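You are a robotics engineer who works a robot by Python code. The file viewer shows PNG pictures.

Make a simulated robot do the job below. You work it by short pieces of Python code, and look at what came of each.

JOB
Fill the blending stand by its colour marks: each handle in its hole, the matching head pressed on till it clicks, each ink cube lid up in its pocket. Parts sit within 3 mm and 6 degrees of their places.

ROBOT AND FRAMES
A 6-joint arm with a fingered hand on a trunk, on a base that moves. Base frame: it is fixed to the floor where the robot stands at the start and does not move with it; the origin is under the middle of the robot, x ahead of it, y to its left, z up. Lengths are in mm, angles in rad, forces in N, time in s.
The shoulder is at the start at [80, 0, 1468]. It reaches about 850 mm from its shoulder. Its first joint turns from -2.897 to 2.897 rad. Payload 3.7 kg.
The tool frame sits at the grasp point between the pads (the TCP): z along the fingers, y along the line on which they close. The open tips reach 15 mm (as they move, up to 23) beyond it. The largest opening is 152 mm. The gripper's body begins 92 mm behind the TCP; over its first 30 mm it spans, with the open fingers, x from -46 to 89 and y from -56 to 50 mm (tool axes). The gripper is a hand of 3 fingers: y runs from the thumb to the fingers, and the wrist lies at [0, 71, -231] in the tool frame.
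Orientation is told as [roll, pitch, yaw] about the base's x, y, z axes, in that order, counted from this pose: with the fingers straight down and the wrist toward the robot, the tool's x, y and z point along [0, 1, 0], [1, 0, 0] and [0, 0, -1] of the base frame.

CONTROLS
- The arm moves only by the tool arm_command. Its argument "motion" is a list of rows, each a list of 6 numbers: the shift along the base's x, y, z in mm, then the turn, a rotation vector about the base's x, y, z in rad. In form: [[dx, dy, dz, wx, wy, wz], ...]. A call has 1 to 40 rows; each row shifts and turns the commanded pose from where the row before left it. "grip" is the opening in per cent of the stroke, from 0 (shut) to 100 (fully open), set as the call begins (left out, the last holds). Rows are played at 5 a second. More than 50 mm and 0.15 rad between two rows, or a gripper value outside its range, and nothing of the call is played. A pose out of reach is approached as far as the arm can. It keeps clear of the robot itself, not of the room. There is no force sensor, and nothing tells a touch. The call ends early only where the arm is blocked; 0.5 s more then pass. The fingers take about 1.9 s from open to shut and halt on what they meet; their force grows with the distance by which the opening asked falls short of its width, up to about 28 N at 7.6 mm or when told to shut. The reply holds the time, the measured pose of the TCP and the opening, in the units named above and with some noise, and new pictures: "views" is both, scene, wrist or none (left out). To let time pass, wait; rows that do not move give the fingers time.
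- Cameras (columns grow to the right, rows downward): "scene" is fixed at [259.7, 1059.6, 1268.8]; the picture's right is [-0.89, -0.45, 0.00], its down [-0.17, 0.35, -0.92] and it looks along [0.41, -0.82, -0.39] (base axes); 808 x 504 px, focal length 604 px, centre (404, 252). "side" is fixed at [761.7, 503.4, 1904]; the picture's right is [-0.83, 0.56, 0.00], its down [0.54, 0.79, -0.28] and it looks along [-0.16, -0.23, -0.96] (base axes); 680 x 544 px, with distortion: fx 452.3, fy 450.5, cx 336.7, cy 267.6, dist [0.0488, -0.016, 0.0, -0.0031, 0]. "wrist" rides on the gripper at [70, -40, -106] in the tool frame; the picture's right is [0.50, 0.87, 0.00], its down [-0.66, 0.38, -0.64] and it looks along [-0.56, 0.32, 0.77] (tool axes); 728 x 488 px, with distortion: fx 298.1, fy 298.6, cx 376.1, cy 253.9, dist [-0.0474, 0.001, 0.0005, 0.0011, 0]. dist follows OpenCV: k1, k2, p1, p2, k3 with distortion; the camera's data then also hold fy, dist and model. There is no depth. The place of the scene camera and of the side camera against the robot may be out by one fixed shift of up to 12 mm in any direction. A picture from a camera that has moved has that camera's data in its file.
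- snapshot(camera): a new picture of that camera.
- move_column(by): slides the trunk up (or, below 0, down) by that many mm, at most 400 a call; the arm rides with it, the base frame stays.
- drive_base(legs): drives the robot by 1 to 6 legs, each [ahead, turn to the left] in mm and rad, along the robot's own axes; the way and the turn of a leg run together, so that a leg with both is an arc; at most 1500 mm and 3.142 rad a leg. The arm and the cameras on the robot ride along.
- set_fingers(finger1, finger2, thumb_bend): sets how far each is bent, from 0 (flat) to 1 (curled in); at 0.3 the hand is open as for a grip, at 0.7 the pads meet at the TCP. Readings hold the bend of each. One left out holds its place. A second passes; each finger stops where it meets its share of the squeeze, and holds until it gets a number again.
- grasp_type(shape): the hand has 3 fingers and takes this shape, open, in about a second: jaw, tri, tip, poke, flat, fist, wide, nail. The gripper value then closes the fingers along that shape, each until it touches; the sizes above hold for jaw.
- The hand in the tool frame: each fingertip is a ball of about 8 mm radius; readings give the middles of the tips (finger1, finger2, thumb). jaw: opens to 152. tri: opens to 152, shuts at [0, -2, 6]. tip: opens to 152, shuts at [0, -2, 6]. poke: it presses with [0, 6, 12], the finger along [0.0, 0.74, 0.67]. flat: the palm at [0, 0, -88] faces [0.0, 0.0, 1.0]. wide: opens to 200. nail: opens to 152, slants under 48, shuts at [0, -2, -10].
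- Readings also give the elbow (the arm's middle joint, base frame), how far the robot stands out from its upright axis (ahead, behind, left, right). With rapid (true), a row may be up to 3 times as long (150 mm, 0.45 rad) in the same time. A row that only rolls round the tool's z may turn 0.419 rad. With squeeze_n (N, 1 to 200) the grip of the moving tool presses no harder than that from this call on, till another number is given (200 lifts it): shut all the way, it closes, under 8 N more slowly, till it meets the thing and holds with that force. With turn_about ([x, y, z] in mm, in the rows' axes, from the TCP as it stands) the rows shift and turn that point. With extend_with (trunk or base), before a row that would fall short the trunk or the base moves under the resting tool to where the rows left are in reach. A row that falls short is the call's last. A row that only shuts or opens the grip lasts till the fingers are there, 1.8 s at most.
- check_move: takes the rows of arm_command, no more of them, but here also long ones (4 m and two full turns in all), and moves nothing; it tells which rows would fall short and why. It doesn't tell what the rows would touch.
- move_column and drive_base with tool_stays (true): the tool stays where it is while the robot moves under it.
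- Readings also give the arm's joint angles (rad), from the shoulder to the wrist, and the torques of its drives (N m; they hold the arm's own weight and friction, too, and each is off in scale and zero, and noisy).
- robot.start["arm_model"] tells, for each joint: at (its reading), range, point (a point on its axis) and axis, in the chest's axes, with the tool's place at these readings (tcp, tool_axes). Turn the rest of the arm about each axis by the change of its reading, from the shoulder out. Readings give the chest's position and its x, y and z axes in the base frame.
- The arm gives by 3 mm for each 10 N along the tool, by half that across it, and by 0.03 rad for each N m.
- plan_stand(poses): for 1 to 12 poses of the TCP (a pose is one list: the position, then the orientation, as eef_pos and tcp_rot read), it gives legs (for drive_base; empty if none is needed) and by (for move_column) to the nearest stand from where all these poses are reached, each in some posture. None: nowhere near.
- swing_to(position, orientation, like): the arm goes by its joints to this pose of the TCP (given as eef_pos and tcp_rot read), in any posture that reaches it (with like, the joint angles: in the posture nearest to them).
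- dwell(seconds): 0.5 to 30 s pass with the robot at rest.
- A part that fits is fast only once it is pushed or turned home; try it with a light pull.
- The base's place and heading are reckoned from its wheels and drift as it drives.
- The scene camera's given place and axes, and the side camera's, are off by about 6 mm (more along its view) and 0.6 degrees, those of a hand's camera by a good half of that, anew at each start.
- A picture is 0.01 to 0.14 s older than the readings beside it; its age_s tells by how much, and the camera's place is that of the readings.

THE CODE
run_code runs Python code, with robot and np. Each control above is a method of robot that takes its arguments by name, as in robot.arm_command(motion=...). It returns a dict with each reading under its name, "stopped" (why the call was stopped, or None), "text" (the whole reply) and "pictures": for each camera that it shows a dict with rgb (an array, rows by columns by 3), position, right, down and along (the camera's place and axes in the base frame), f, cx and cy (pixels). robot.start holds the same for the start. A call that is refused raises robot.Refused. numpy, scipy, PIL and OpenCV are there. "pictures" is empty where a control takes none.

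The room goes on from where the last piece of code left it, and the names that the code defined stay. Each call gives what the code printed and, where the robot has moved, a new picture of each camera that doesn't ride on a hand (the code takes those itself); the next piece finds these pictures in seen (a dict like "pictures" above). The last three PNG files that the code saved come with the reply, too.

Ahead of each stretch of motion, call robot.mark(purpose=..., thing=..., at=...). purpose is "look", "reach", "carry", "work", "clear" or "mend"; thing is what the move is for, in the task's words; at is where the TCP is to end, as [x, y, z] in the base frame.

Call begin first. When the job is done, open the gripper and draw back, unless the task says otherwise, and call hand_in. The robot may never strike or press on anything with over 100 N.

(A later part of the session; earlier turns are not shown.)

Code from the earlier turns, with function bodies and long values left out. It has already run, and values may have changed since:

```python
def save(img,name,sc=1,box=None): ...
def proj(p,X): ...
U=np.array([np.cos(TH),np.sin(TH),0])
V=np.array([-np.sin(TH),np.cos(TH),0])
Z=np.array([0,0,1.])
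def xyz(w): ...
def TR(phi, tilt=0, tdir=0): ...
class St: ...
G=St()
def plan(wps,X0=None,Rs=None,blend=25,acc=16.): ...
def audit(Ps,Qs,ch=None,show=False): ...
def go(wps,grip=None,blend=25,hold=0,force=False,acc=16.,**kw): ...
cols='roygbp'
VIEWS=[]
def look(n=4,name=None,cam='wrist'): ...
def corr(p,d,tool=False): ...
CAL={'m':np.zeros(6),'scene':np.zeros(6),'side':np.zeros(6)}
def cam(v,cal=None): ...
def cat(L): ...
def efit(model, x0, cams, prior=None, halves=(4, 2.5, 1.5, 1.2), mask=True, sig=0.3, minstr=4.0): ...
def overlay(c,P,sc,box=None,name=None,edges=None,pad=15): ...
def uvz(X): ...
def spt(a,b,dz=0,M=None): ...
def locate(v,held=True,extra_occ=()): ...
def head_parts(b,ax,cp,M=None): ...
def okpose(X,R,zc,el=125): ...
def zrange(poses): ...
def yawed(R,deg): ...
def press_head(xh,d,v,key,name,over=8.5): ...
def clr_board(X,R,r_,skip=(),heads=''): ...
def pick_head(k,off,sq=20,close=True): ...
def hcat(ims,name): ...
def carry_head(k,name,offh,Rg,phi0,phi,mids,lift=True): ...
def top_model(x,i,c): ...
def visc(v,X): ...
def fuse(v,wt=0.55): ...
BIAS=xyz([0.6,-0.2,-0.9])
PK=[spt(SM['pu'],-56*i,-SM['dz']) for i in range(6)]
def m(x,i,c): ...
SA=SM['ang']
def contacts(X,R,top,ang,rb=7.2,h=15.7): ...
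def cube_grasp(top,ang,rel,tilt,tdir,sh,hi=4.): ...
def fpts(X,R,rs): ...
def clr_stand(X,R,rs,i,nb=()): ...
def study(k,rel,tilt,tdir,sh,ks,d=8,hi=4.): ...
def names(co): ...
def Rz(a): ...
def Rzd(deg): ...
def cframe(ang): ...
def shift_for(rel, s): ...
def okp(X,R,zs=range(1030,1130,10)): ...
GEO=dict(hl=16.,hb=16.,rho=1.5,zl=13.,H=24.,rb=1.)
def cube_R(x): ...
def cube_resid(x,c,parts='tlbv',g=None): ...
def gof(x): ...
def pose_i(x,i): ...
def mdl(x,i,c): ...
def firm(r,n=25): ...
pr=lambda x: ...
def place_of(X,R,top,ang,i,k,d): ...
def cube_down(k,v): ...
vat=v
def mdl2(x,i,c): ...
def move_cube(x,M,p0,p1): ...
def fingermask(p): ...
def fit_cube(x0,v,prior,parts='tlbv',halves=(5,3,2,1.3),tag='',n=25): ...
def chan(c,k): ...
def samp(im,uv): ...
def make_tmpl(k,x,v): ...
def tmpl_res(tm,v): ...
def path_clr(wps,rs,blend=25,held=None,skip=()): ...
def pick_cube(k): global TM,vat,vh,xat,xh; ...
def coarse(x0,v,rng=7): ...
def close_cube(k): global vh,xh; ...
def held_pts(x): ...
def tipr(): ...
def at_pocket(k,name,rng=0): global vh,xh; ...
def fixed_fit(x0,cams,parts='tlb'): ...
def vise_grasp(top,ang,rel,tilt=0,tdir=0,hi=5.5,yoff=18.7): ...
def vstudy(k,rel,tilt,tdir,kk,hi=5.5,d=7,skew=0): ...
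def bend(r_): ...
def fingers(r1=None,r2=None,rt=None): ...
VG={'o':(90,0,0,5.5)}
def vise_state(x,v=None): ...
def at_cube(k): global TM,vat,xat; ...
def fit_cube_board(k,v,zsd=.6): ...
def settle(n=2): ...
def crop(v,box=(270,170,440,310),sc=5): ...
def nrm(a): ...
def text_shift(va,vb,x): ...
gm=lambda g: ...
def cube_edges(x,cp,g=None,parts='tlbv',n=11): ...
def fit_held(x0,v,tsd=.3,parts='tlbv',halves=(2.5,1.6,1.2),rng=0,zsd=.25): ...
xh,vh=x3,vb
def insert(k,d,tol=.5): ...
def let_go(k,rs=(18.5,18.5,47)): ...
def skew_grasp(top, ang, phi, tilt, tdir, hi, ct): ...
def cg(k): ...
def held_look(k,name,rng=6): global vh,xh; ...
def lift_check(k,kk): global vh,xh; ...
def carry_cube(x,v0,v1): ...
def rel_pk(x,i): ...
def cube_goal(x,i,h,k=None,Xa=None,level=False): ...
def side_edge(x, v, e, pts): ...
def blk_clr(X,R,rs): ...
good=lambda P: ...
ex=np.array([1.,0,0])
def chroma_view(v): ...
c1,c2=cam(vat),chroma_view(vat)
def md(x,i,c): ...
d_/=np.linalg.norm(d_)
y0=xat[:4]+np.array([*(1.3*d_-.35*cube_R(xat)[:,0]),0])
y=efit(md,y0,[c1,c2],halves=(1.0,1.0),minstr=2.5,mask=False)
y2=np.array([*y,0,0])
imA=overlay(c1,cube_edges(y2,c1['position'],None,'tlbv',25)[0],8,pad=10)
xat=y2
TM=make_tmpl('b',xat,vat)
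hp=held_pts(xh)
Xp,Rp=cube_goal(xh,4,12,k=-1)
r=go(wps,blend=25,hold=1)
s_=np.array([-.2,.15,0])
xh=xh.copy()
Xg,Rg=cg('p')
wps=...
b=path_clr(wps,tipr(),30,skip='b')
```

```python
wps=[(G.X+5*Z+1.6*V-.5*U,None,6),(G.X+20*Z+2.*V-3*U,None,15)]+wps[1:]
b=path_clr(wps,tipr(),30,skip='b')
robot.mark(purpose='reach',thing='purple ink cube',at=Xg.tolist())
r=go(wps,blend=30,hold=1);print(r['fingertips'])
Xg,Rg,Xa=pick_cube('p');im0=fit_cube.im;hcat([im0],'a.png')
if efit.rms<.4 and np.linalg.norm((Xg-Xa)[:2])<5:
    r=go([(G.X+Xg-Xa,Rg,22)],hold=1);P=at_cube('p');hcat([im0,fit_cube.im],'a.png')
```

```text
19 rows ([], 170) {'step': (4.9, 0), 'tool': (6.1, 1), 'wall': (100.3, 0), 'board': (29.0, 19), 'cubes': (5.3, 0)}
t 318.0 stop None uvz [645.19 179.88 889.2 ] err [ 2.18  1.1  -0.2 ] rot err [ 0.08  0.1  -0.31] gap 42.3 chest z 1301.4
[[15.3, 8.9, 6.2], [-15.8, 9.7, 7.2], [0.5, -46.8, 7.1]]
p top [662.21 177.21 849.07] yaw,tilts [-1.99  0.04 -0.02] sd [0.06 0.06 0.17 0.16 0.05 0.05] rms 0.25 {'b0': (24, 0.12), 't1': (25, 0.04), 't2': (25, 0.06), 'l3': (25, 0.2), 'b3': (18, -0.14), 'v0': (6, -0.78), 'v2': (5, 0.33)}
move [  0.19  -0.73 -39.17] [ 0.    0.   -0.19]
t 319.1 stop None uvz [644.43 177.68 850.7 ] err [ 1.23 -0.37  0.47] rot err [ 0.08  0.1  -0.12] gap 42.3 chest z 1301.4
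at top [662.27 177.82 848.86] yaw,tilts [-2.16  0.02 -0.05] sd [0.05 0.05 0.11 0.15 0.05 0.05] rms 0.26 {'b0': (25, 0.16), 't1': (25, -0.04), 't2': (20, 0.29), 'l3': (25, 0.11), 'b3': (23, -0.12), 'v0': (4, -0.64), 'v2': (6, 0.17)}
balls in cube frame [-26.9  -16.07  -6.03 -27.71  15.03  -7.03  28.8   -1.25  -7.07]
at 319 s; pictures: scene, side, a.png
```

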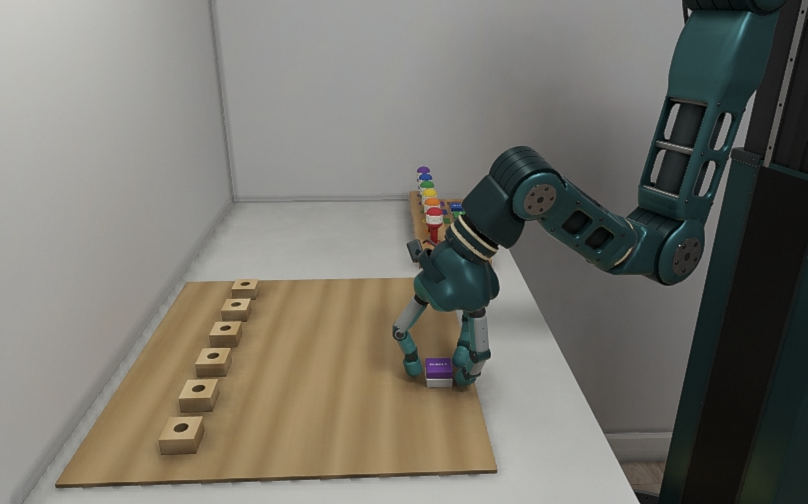

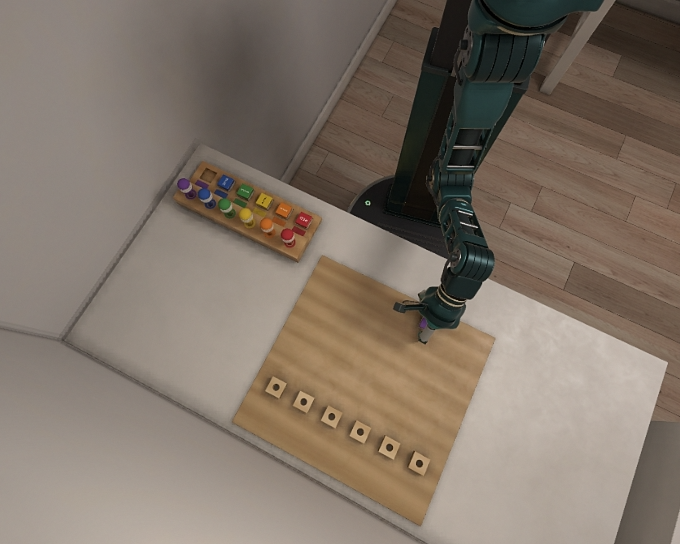

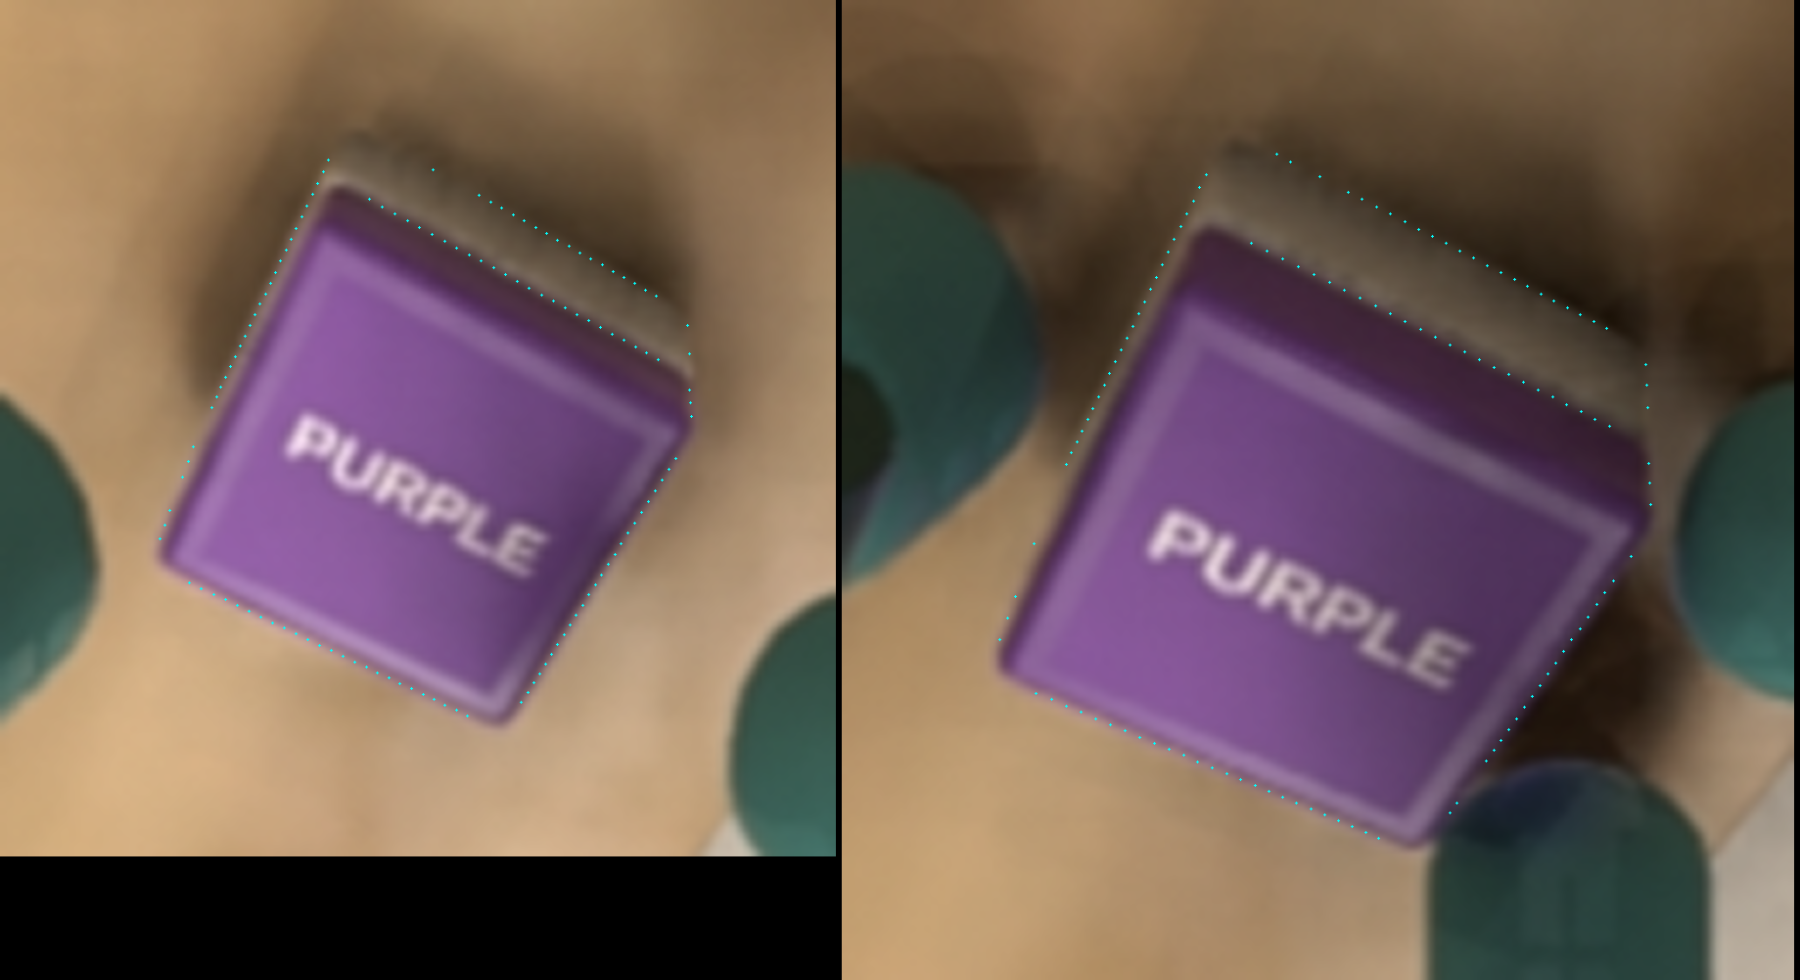

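```python
fingers(11.5,11.5,32.5);settle(2);held_look('p','grip_cube_p',6);imA=fit_cube.im
P=vise_state(xh,vh);hp=held_pts(xh);Xp,Rp=cube_goal(xh,5,12,k=-1);Xp=Xp+.8*Z+.6*U
wps=[(G.X+14*Z,None,10),(G.X+45*Z-8*V,None,30),(xyz([600,50,922]),TR(160,2,0)),(xyz([545,-160,925]),TR(118,4,0)),(xyz([545,-330,922]),TR(96,2,0)),(Xp+38*Z+25*V-14*U,Rp),(Xp+14*Z-3*U,None,30),(Xp,None,20)]
b=path_clr(wps,tipr(),25,held=hp,skip='p')
if min(v_[0] for v_ in b.values())>7 and np.abs(P[:,0]).max()<23.6 and np.abs(P[:,1]).max()<15 and tmpl_res(TM,vh)(xh).std()*.12<.2:
    robot.mark(purpose='carry',thing='purple ink cube',at=(Xp-18*Z).tolist())
    r=go(wps,blend=25,hold=1);print(r['fingertips'])
    x=at_pocket('p','hov_pk_p',rng=2);hcat([at_pocket.im],'a.png');save(VIEWS[-1]['rgb'],'b.png',2)
    print('b0',side_edge(xh,vh,ex,[[15.96,y_,-22.3] for y_ in(-13,-10,-7,-4)]),'v2',side_edge(xh,vh,-ex,[[-15.8,-15.2,z_] for z_ in(-21,-19,-17)]))
```

```text
t 320.2 stop None uvz [644.29 177.64 851.2 ] err [ 1.1  -0.41  0.97] rot err [ 0.08  0.1  -0.12] gap 30.1 chest z 1301.4
[[12.0, 6.8, 7.2], [-13.3, 6.9, 7.0], [-0.4, -37.1, 6.9]] [0.67, 0.66, 0.56] [13.8 15.  37.1]
t 320.7 [[12.0, 6.8, 7.2], [-12.1, 6.8, 6.5], [-0.4, -37.1, 6.9]] [13.8 13.9 37.1]
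  coarse 0.95 [-4.  0.  0.] 0.0
  held top [658.31 177.97 848.88] yaw,tilts [-1.32  0.21 -0.85] sd [0.03 0.03 0.07 0.11 0.1  0.13] rms 0.21 {'b0': (10, 0.33), 't1': (23, 0.01), 't2': (9, 0.09), 'l3': (21, 0.16), 'b3': (24, -0.04), 'v0': (3, -0.35), 'v2': (2, 0.02)}
  text rms 0.116 566 in tool [ -0.76 -14.09   0.32]
balls in cube frame [-21.17 -12.49  -6.51 -20.82  11.61  -5.9   22.9   -0.71  -6.94]
balls in cube frame [-21.17 -12.49  -6.51 -20.82  11.61  -5.9   22.9   -0.71  -6.94]
21 rows ([], 174) {'step': (20.4, 21), 'tool': (9.8, 21), 'wall': (46.0, 20), 'board': (224.2, 0), 'cubes': (16.5, 21), 'held': (23.0, 19)}
t 325.6 stop None uvz [ 556.63 -468.23  875.1 ] err [ 0.53 -0.05  0.24] rot err [-0.36  0.07  0.04] gap 30.0 chest z 1301.4
[[12.0, 6.8, 7.2], [-12.1, 6.8, 6.5], [0.0, -36.3, 7.7]]
locate 141 [ 0.76  0.2  -0.42 -0.11  0.76 -0.21] n 90 rms 0.14 cmd err [ 0.48 -1.07 -1.18]
  coarse 0.77 [0. 0. 0.] 0.0
  held top [ 557.12 -483.59  873.36] yaw,tilts [-91.08  -1.44  -0.25] sd [0.03 0.03 0.06 0.08 0.09 0.08] rms 0.34 {'b0': (10, 0.18), 't1': (23, 0.44), 't2': (8, -0.32), 'b3': (25, 0.02), 'v0': (2, 0.62), 'v2': (2, 0.23)}
  text rms 0.093 566 in tool [ -0.92 -14.32   0.36]
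slip [ 0.15 -0.23 -0.05] [-0.42 -0.35 -0.32] | rel pocket [ 0.28 -1.23 12.66 -0.32 -1.44 -0.25]
b0 [(np.float64(0.05), 113), (np.float64(0.05), 119), (np.float64(0.1), 102), (np.float64(0.0), 91)] v2 [(np.float64(-0.05), 28), (np.float64(0.15), 32), (np.float64(1.05), 29)]
at 326 s; pictures: scene, side, a.png, b.png
```

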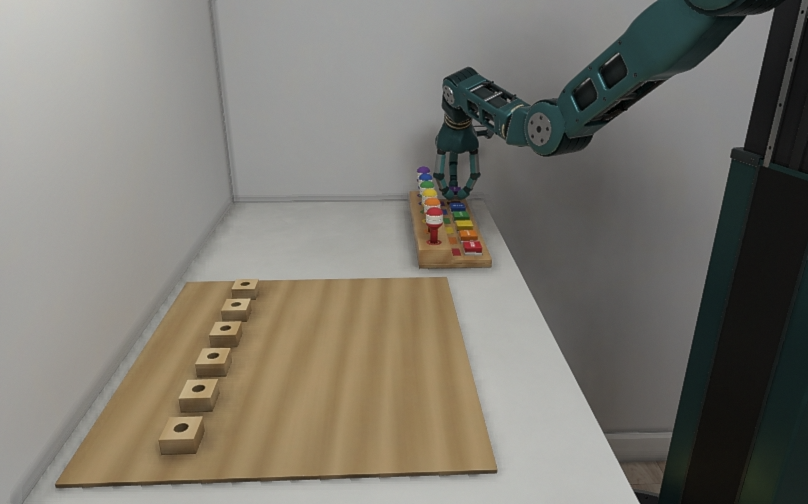

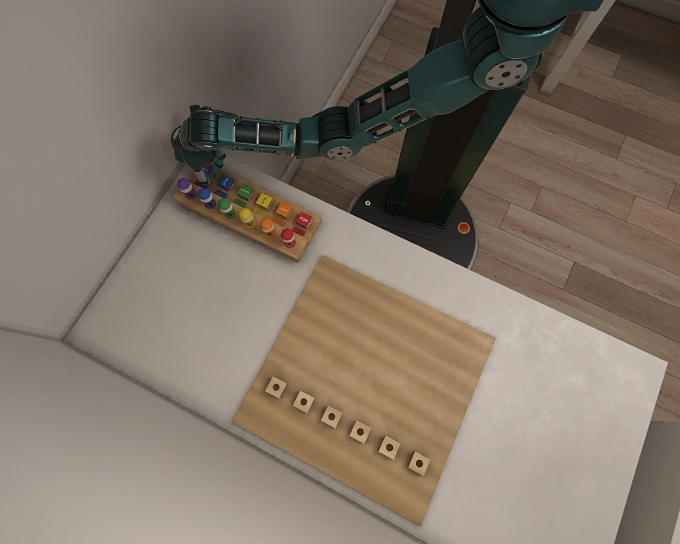

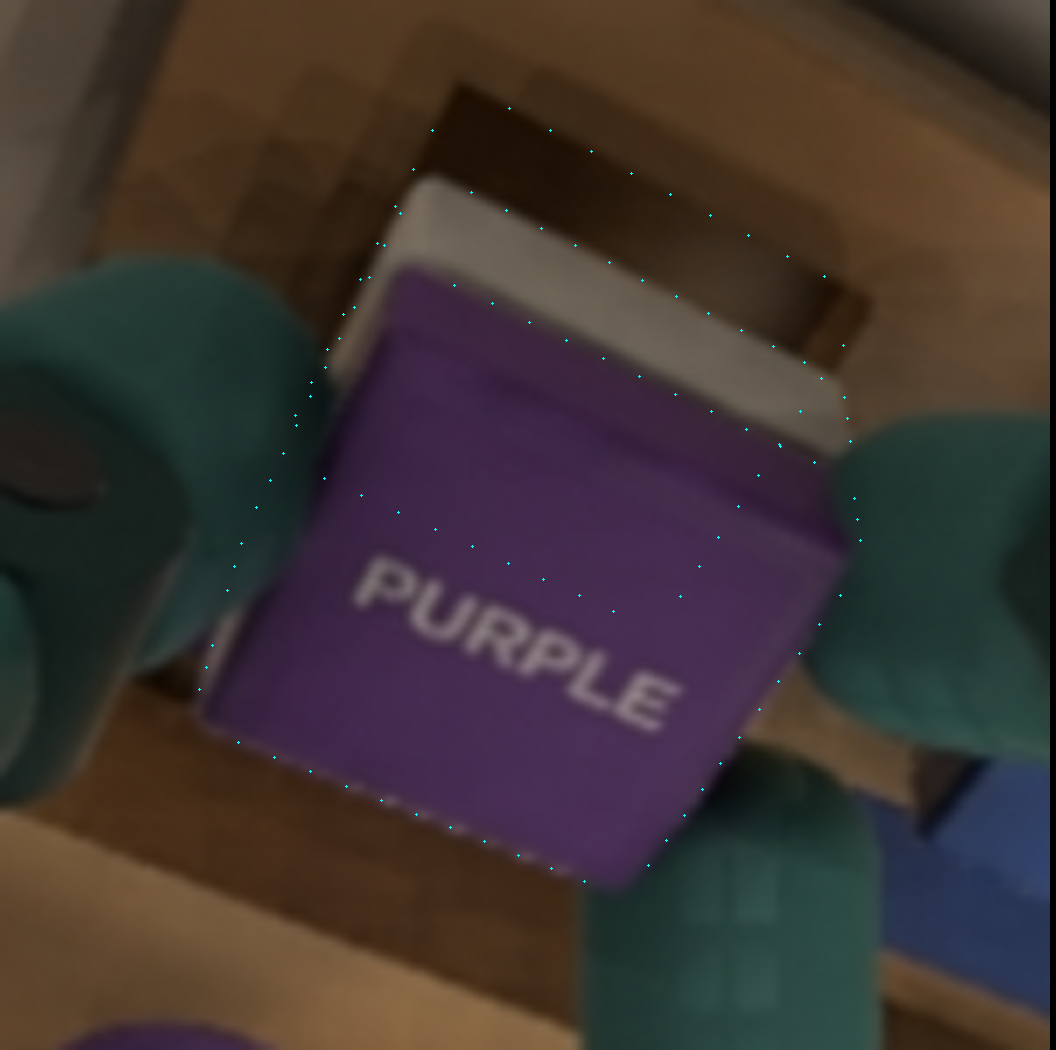

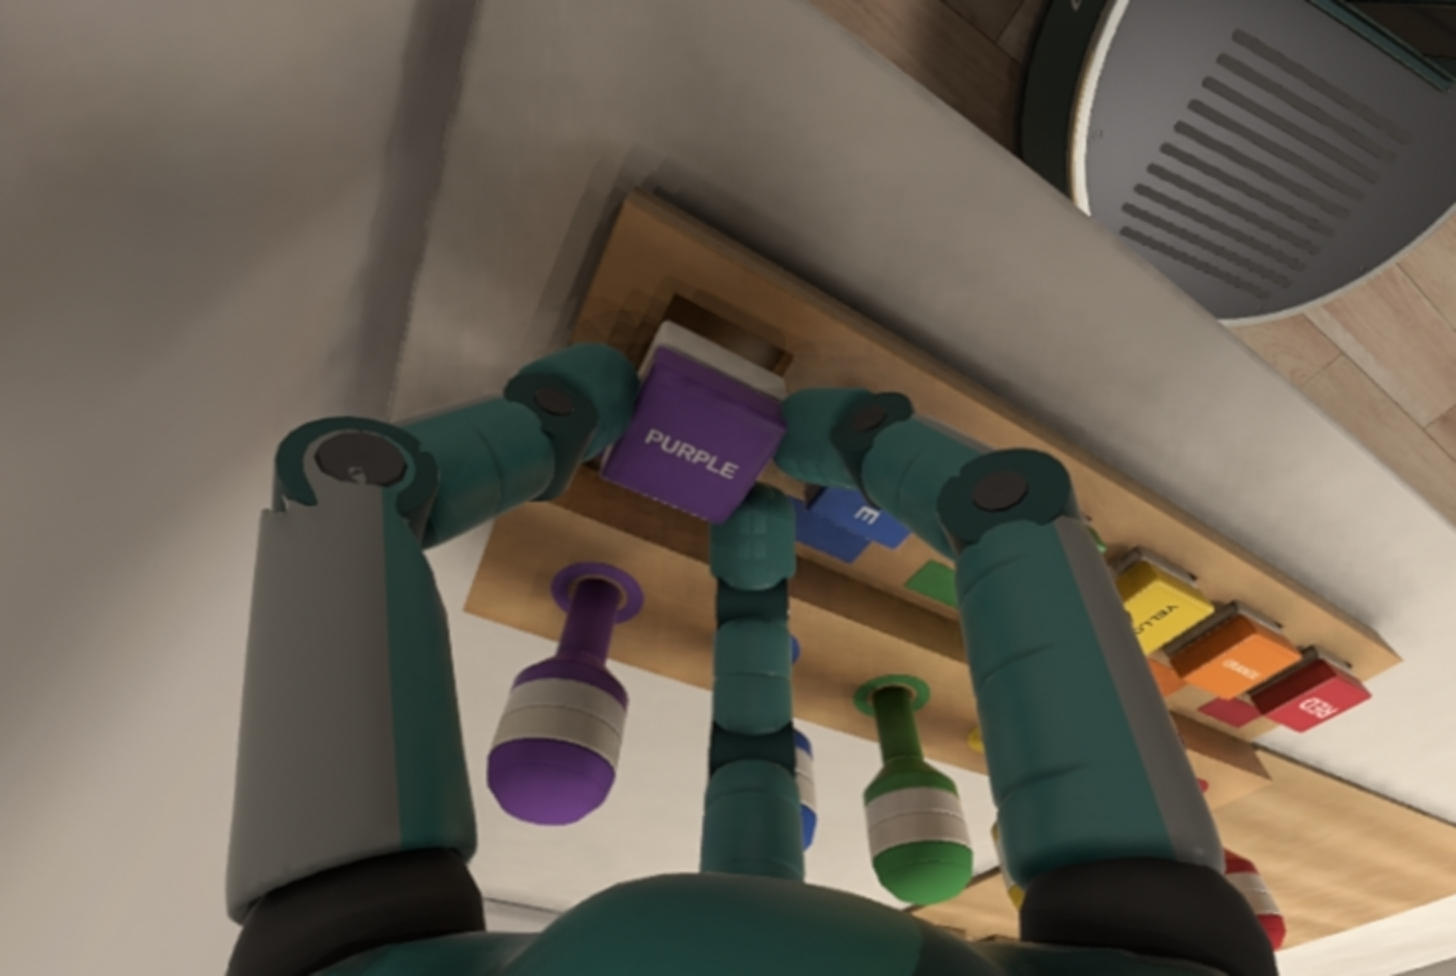

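```python
insert('p',6.3)
```

```text
t 326.3 stop None uvz [ 556.96 -466.59  863.3 ] err [ 1.21  0.36 -1.2 ] rot err [-0.31  0.22 -0.28] gap 30.0 chest z 1301.4
locate 142 [ 0.54  1.   -0.38 -0.16  1.03  0.17] n 94 rms 0.14 cmd err [ 0.95 -0.71 -0.91]
  held top [ 557.22 -482.01  863.32] yaw,tilts [-91.18  -1.55  -0.43] sd [0.03 0.03 0.06 0.08 0.08 0.07] rms 0.21 {'b0': (11, 0.02), 't1': (23, 0.26), 't2': (8, 0.69), 'l3': (2, 0.33), 'b3': (25, 0.06), 'v0': (2, 0.55), 'v2': (2, -0.03)}
  text rms 0.09 566 in tool [ -0.88 -14.33   0.31]
slip [-0.04 -0.01  0.05] [-0.09 -0.12 -0.17] | rel pocket [ 0.42  0.31  2.62 -0.42 -1.55 -0.43]
clearance {'step': 6.9, 'plate': 3.0, 'tool': 11.3, 'nb0': 221.3, 'nb1': 167.0, 'nb2': 112.0, 'nb3': 56.8, 'nb4': 4.4}
t 327.4 stop None uvz [ 556.59 -467.07  854.3 ] err [ 1.36  0.2  -1.27] rot err [-0.19  0.23 -0.36] gap 30.0 chest z 1301.4
locate 143 [ 0.3   0.71 -0.92 -0.47  0.48 -0.33] n 94 rms 0.17 cmd err [ 0.72 -0.86 -1.47]
  held top [ 556.54 -482.49  853.89] yaw,tilts [-90.68  -1.56  -0.71] sd [0.03 0.03 0.06 0.08 0.09 0.09] rms 0.5 {'t1': (23, 0.22), 't2': (11, 0.53), 'l3': (20, 0.39), 'v0': (2, 0.53), 'v2': (1, -0.66)}
  text rms 0.089 566 in tool [ -0.83 -14.35   0.24]
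slip [-0.05 -0.02  0.07] [-0.05 -0.09 -0.15] | rel pocket [-0.13 -0.18 -6.81  0.08 -1.56 -0.71]
[[12.0, 6.8, 7.2], [-12.1, 6.8, 6.5], [0.0, -36.3, 7.7]]
at 327 s; pictures: scene, side, a.png
```

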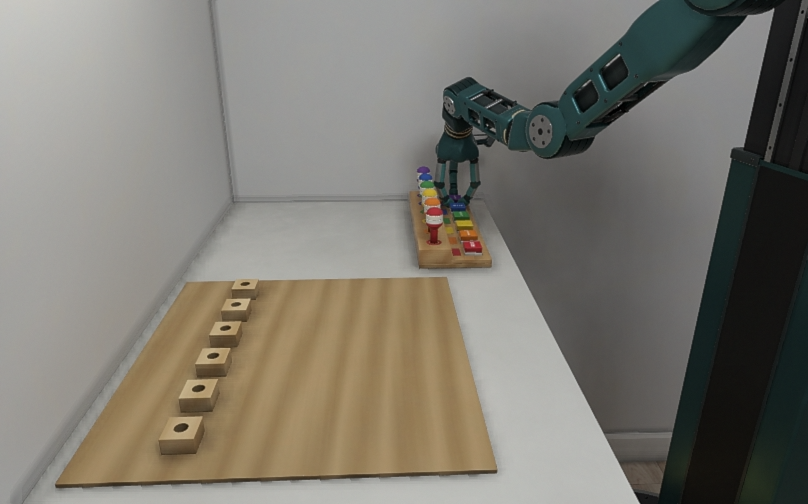

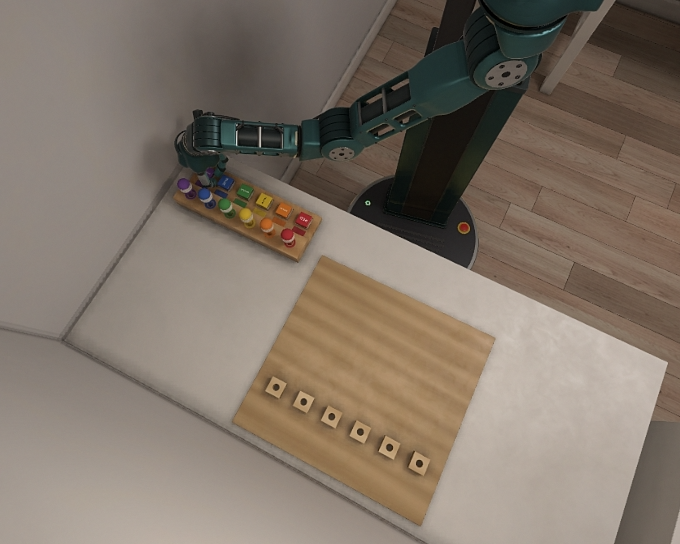

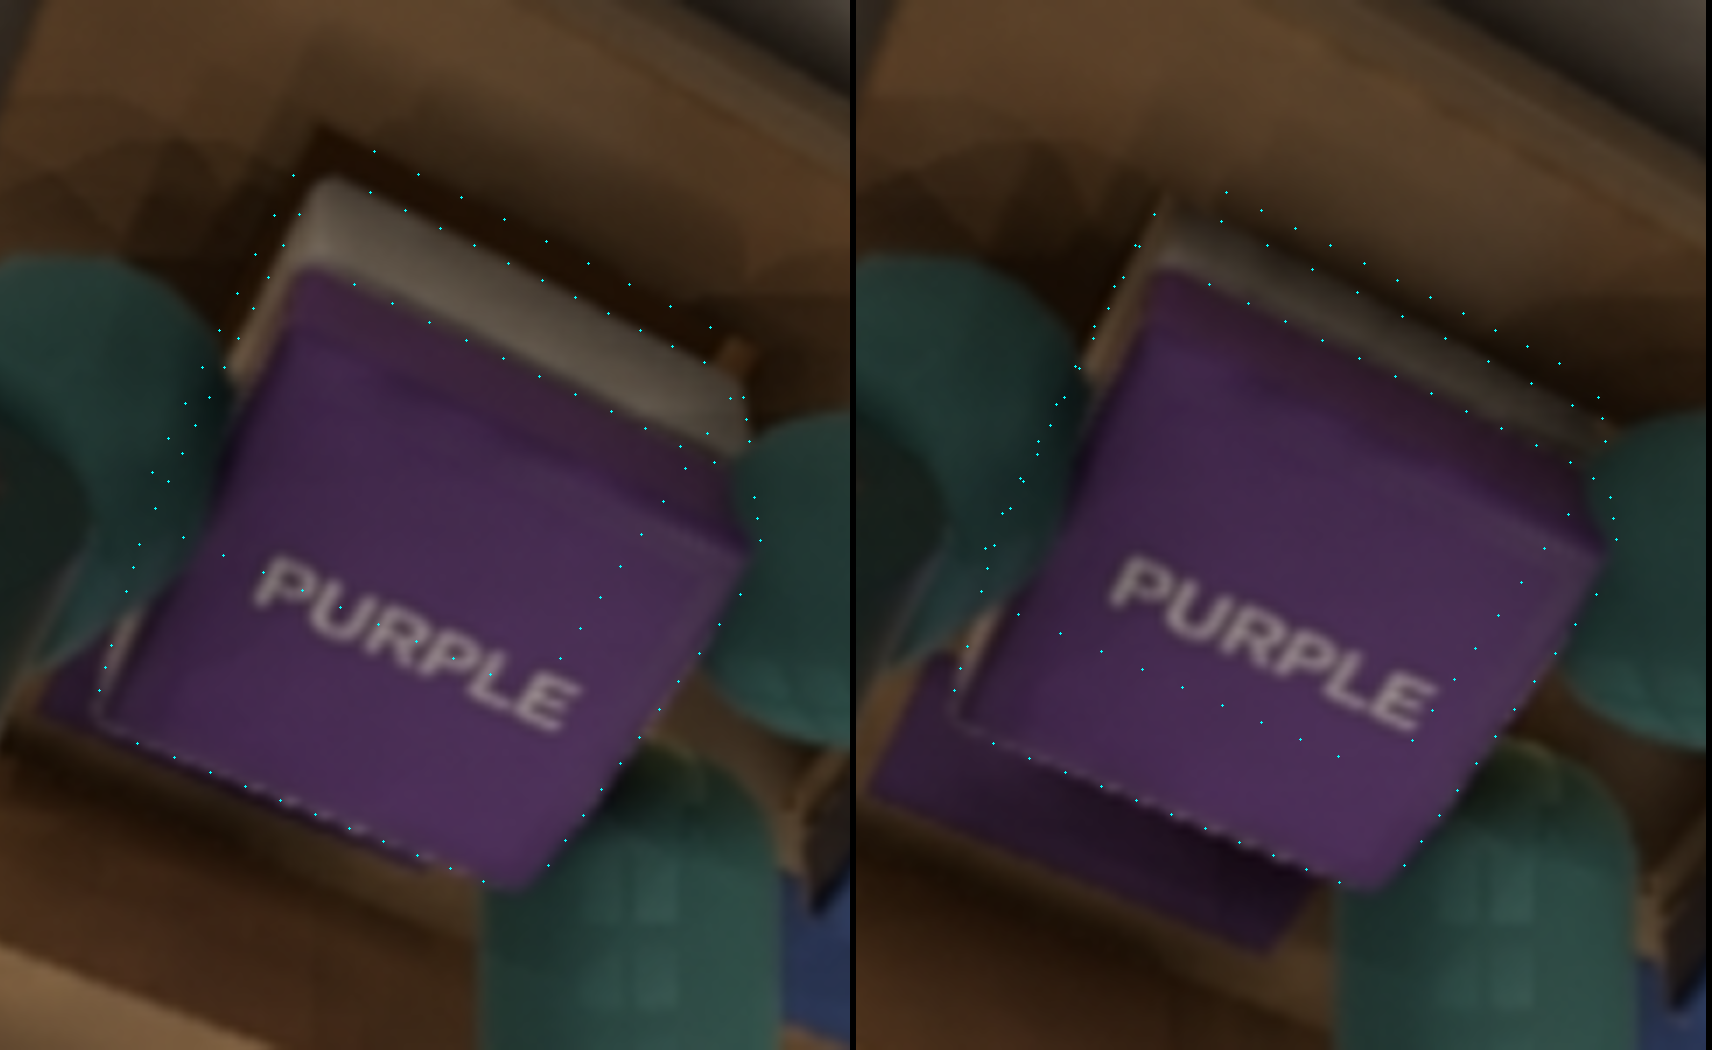

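```python
let_go('p',(18,18,46))
Xm=G.X*[1,1,0]+962*Z+25*V-12*U
w1=[(G.X+5*Z+1.6*V-.5*U,None,6),(G.X+20*Z+2.*V-3*U,None,15),(G.X+55*Z+8*V-12*U,None),(Xm,None)]
b=path_clr(w1,tipr(),25,skip='p')
Xe=xyz([560,-300,1030])
for Re in (TR(90),TR(100,5,-30),TR(100,10,-30)):
    rows,Ps,Qs=plan([(Xe,Re)],X0=Xm);print(audit(Ps,Qs))
```

```text
t 328.5 stop None uvz [ 556.76 -467.16  854.6 ] err [ 1.54  0.1  -0.97] rot err [-0.19  0.23 -0.36] gap 43.6 chest z 1301.4
[[17.1, 10.5, 6.3], [-17.3, 10.2, 7.3], [0.2, -46.9, 5.9]] [0.64, 0.64, 0.5] [20.1 20.1 46.9]
locate 144 [ 0.29  0.73 -0.95 -0.46  0.36 -0.36] n 98 rms 0.16 cmd err [ 0.82 -0.96 -1.14]
  coarse 0.83 [ 0. -1.  0.] 0.0
  held top [ 556.35 -483.65  853.  ] yaw,tilts [-90.54  -0.05  -0.12] sd [0.05 0.05 0.09 0.11 0.17 0.16] rms 0.37 {'t1': (25, 0.05), 't2': (24, 0.47), 'l3': (22, 0.23), 'v0': (6, 0.11), 'v2': (4, -0.52)}
  text rms 0.117 566 in tool [ -0.57 -15.41   1.47]
SEAT p [-0.55 -0.73 -7.71  0.22 -0.05 -0.12]
balls in cube frame [-26.03 -17.51  -4.79 -25.49  16.88  -5.94  31.49  -1.    -4.39]
7 rows ([], 235) {'step': (5.4, 0), 'tool': (7.6, 1), 'wall': (45.2, 0), 'board': (475.4, 1), 'cubes': (3.2, 0)}
([(6, 5, np.float64(-2.03)), (7, 5, np.float64(-2.05))], 207, array([ 1.02,  0.62,  0.  ,  2.04, -0.5 , -2.05, -2.79]))
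([], 199, array([ 1.07,  0.57,  0.  ,  2.15, -0.32, -1.98, -2.85]))
([], 193, array([ 1.09,  0.52,  0.  ,  2.22, -0.27, -1.94, -2.81]))
at 329 s; pictures: scene, side, a.png
```

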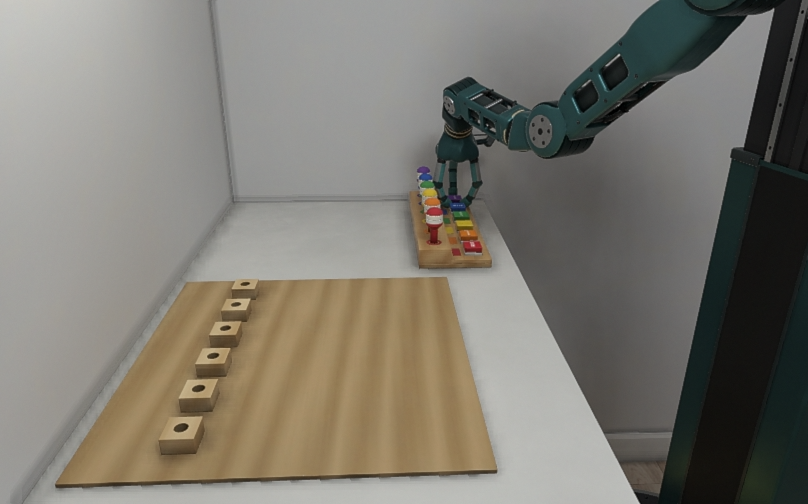

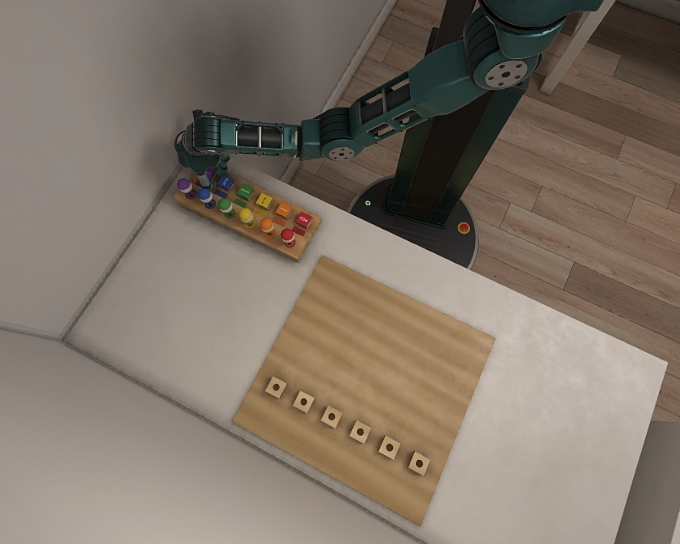

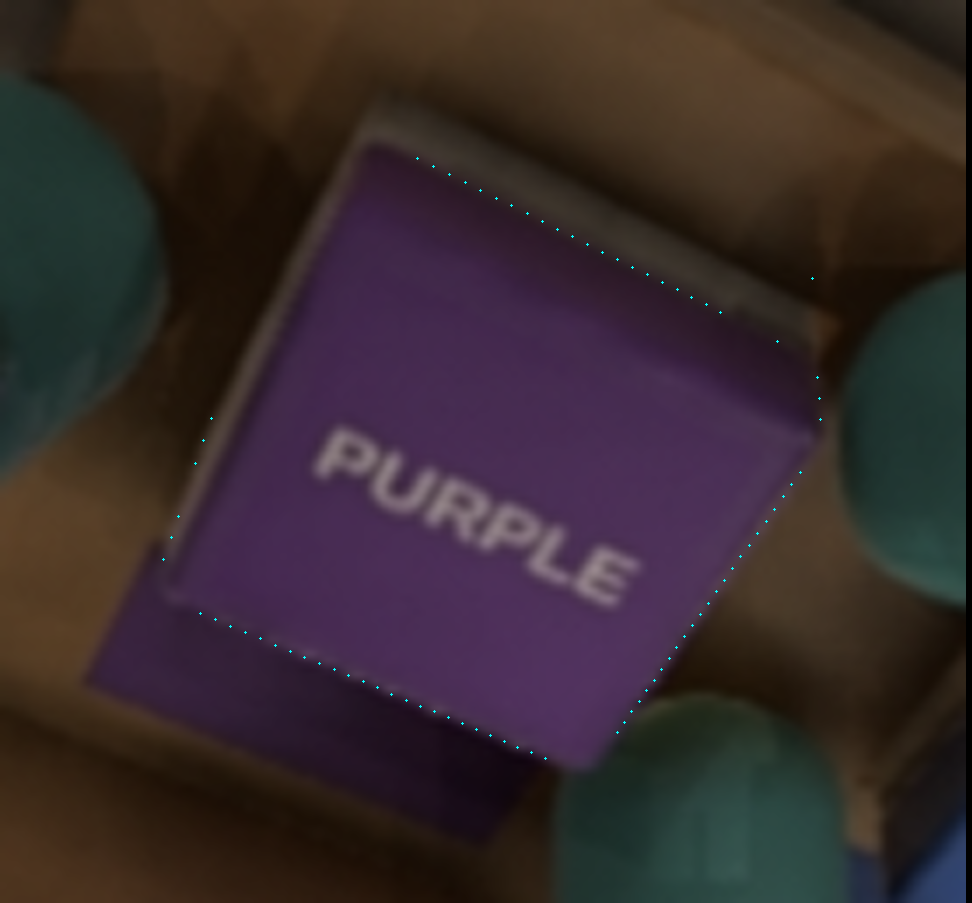

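```python
Xe=xyz([545,-335,1030]);Re=TR(95,9,-15)
rows,Ps,Qs=plan([(Xe,Re)],X0=Xm);print(audit(Ps,Qs))
robot.mark(purpose='clear',thing='purple ink cube',at=Xe.tolist())
r=go(w1,blend=25);r=go([(Xe,Re,32)],grip=100,hold=1);print(r['fingertips'],r['finger_gap'])
look(8,'final');v=len(VIEWS)-1;fuse(v);locate(v,False);c=cam(v)
save(c['rgb'],'a.png',2.5)
ims=[]
for i,k in enumerate(cols):
    x0=np.array([*(PK[i]+(GEO['H']-8)*Z),SA,0,0]);uv=proj(c,x0[None,:3])[0]
    if not(20<uv[0]<708 and 20<uv[1]<470): print(k,'cube out of view');continue
    x=fit_cube(x0,v,lambda x:firm([x[4]/1.,x[5]/1.,(x[2]-x0[2])/3]),parts='tl',halves=(2.5,1.6,1.2),tag=k);print('   rel',rel_pk(x,i))
for i,k in enumerate(cols):
    H=spt(0,-56*i)
    m_=lambda x,i_,c_:cat(head_parts(x[:3],Z,c_['position']))
    try:
        x=efit(m_,H+[0,0,39.3],[c],halves=(3,2,1.3),minstr=3);print(k,'head base - hole',uvz(x-H),round(efit.rms,2),efit.n)
    except Exception as e_: print(k,e_)
cs_=corr(look(8,cam='scene'),CAL['scene']);cd_=corr(look(8,cam='side'),CAL['side'])
save(cd_['rgb'],'b.png',8,(165,150,335,275));save(cs_['rgb'],'c.png',9,(395,155,510,275))
```

```text
([], 208, array([ 1.19,  0.58,  0.  ,  2.09, -0.23, -1.93, -2.78]))
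t 330.3 stop None uvz [ 545.03 -443.1   962.4 ] err [ 1.81 -0.83  0.4 ] rot err [-0.29  0.17 -0.36] gap 43.4 chest z 1301.4
t 331.9 stop None uvz [ 546.18 -334.87 1029.6 ] err [ 1.18  0.13 -0.4 ] rot err [-0.06  0.15 -0.27] gap 149.7 chest z 1301.4
[[73.0, 42.0, 6.0], [-73.4, 42.4, 5.9], [0.4, -83.8, 5.9]] 149.7
locate 145 [ 0.6   0.47  0.27  0.48  0.3  -0.58] n 239 rms 0.13 cmd err [ 0.93 -0.32 -0.25]
r top [ 562.01 -202.27  851.88] yaw,tilts [-0.96 -1.32  0.41] sd [0.08 0.53 0.78 0.4  0.59 0.67] rms 0.16 {'t0': (25, 0.05), 't1': (25, -0.02), 'l2': (25, 0.02), 'l3': (25, -0.05)}
   rel [ 1.15  0.18 -8.81 -0.2  -1.32  0.41]
o top [ 562.11 -256.9   847.68] yaw,tilts [-0.4   0.02  0.14] sd [0.11 0.49 0.8  0.41 0.92 0.83] rms 0.09 {'t0': (25, -0.0), 't1': (25, -0.02), 'l2': (25, -0.01)}
   rel [  2.08   2.09 -13.03   0.37   0.02   0.14]
y top [ 564.69 -311.43  838.77] yaw,tilts [-0.27 -0.15 -0.54] sd [0.26 0.37 0.89 0.38 0.87 0.96] rms 0.2 {'t0': (25, 0.1), 't1': (25, -0.19), 'l2': (10, 0.74), 'l3': (25, -0.14)}
   rel [  5.67   3.54 -21.94   0.49  -0.15  -0.54]
g top [ 555.78 -370.77  861.8 ] yaw,tilts [-0.79 -0.82 -1.08] sd [0.15 0.1  0.5  0.31 0.85 0.96] rms 0.2 {'t0': (25, 0.1), 't1': (21, -0.08), 'l2': (25, 0.1), 't3': (25, -0.12)}
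   rel [-2.24 -0.18  1.11 -0.03 -0.82 -1.08]
b top [ 555.05 -425.15  862.89] yaw,tilts [-0.99  0.58  1.36] sd [0.17 0.1  0.47 0.26 0.76 0.86] rms 0.14 {'t0': (25, -0.05), 'l1': (25, 0.11), 'l2': (25, -0.03), 't3': (25, 0.09)}
   rel [-3.23  1.98  2.19 -0.23  0.58  1.36]
p cube out of view
r head base - hole [ 3.93  3.28 34.51] 0.2 74
o head base - hole [ 1.83  1.54 36.  ] 0.12 74
y head base - hole [ 1.86  0.53 36.5 ] 0.2 73
g head base - hole [ 2.47  0.03 36.64] 0.13 74
b head base - hole [ 1.87 -0.34 36.26] 0.09 74
p head base - hole [ 2.42 -1.83 35.68] 0.17 61
at 332 s; pictures: scene, side, a.png, b.png, c.png
```

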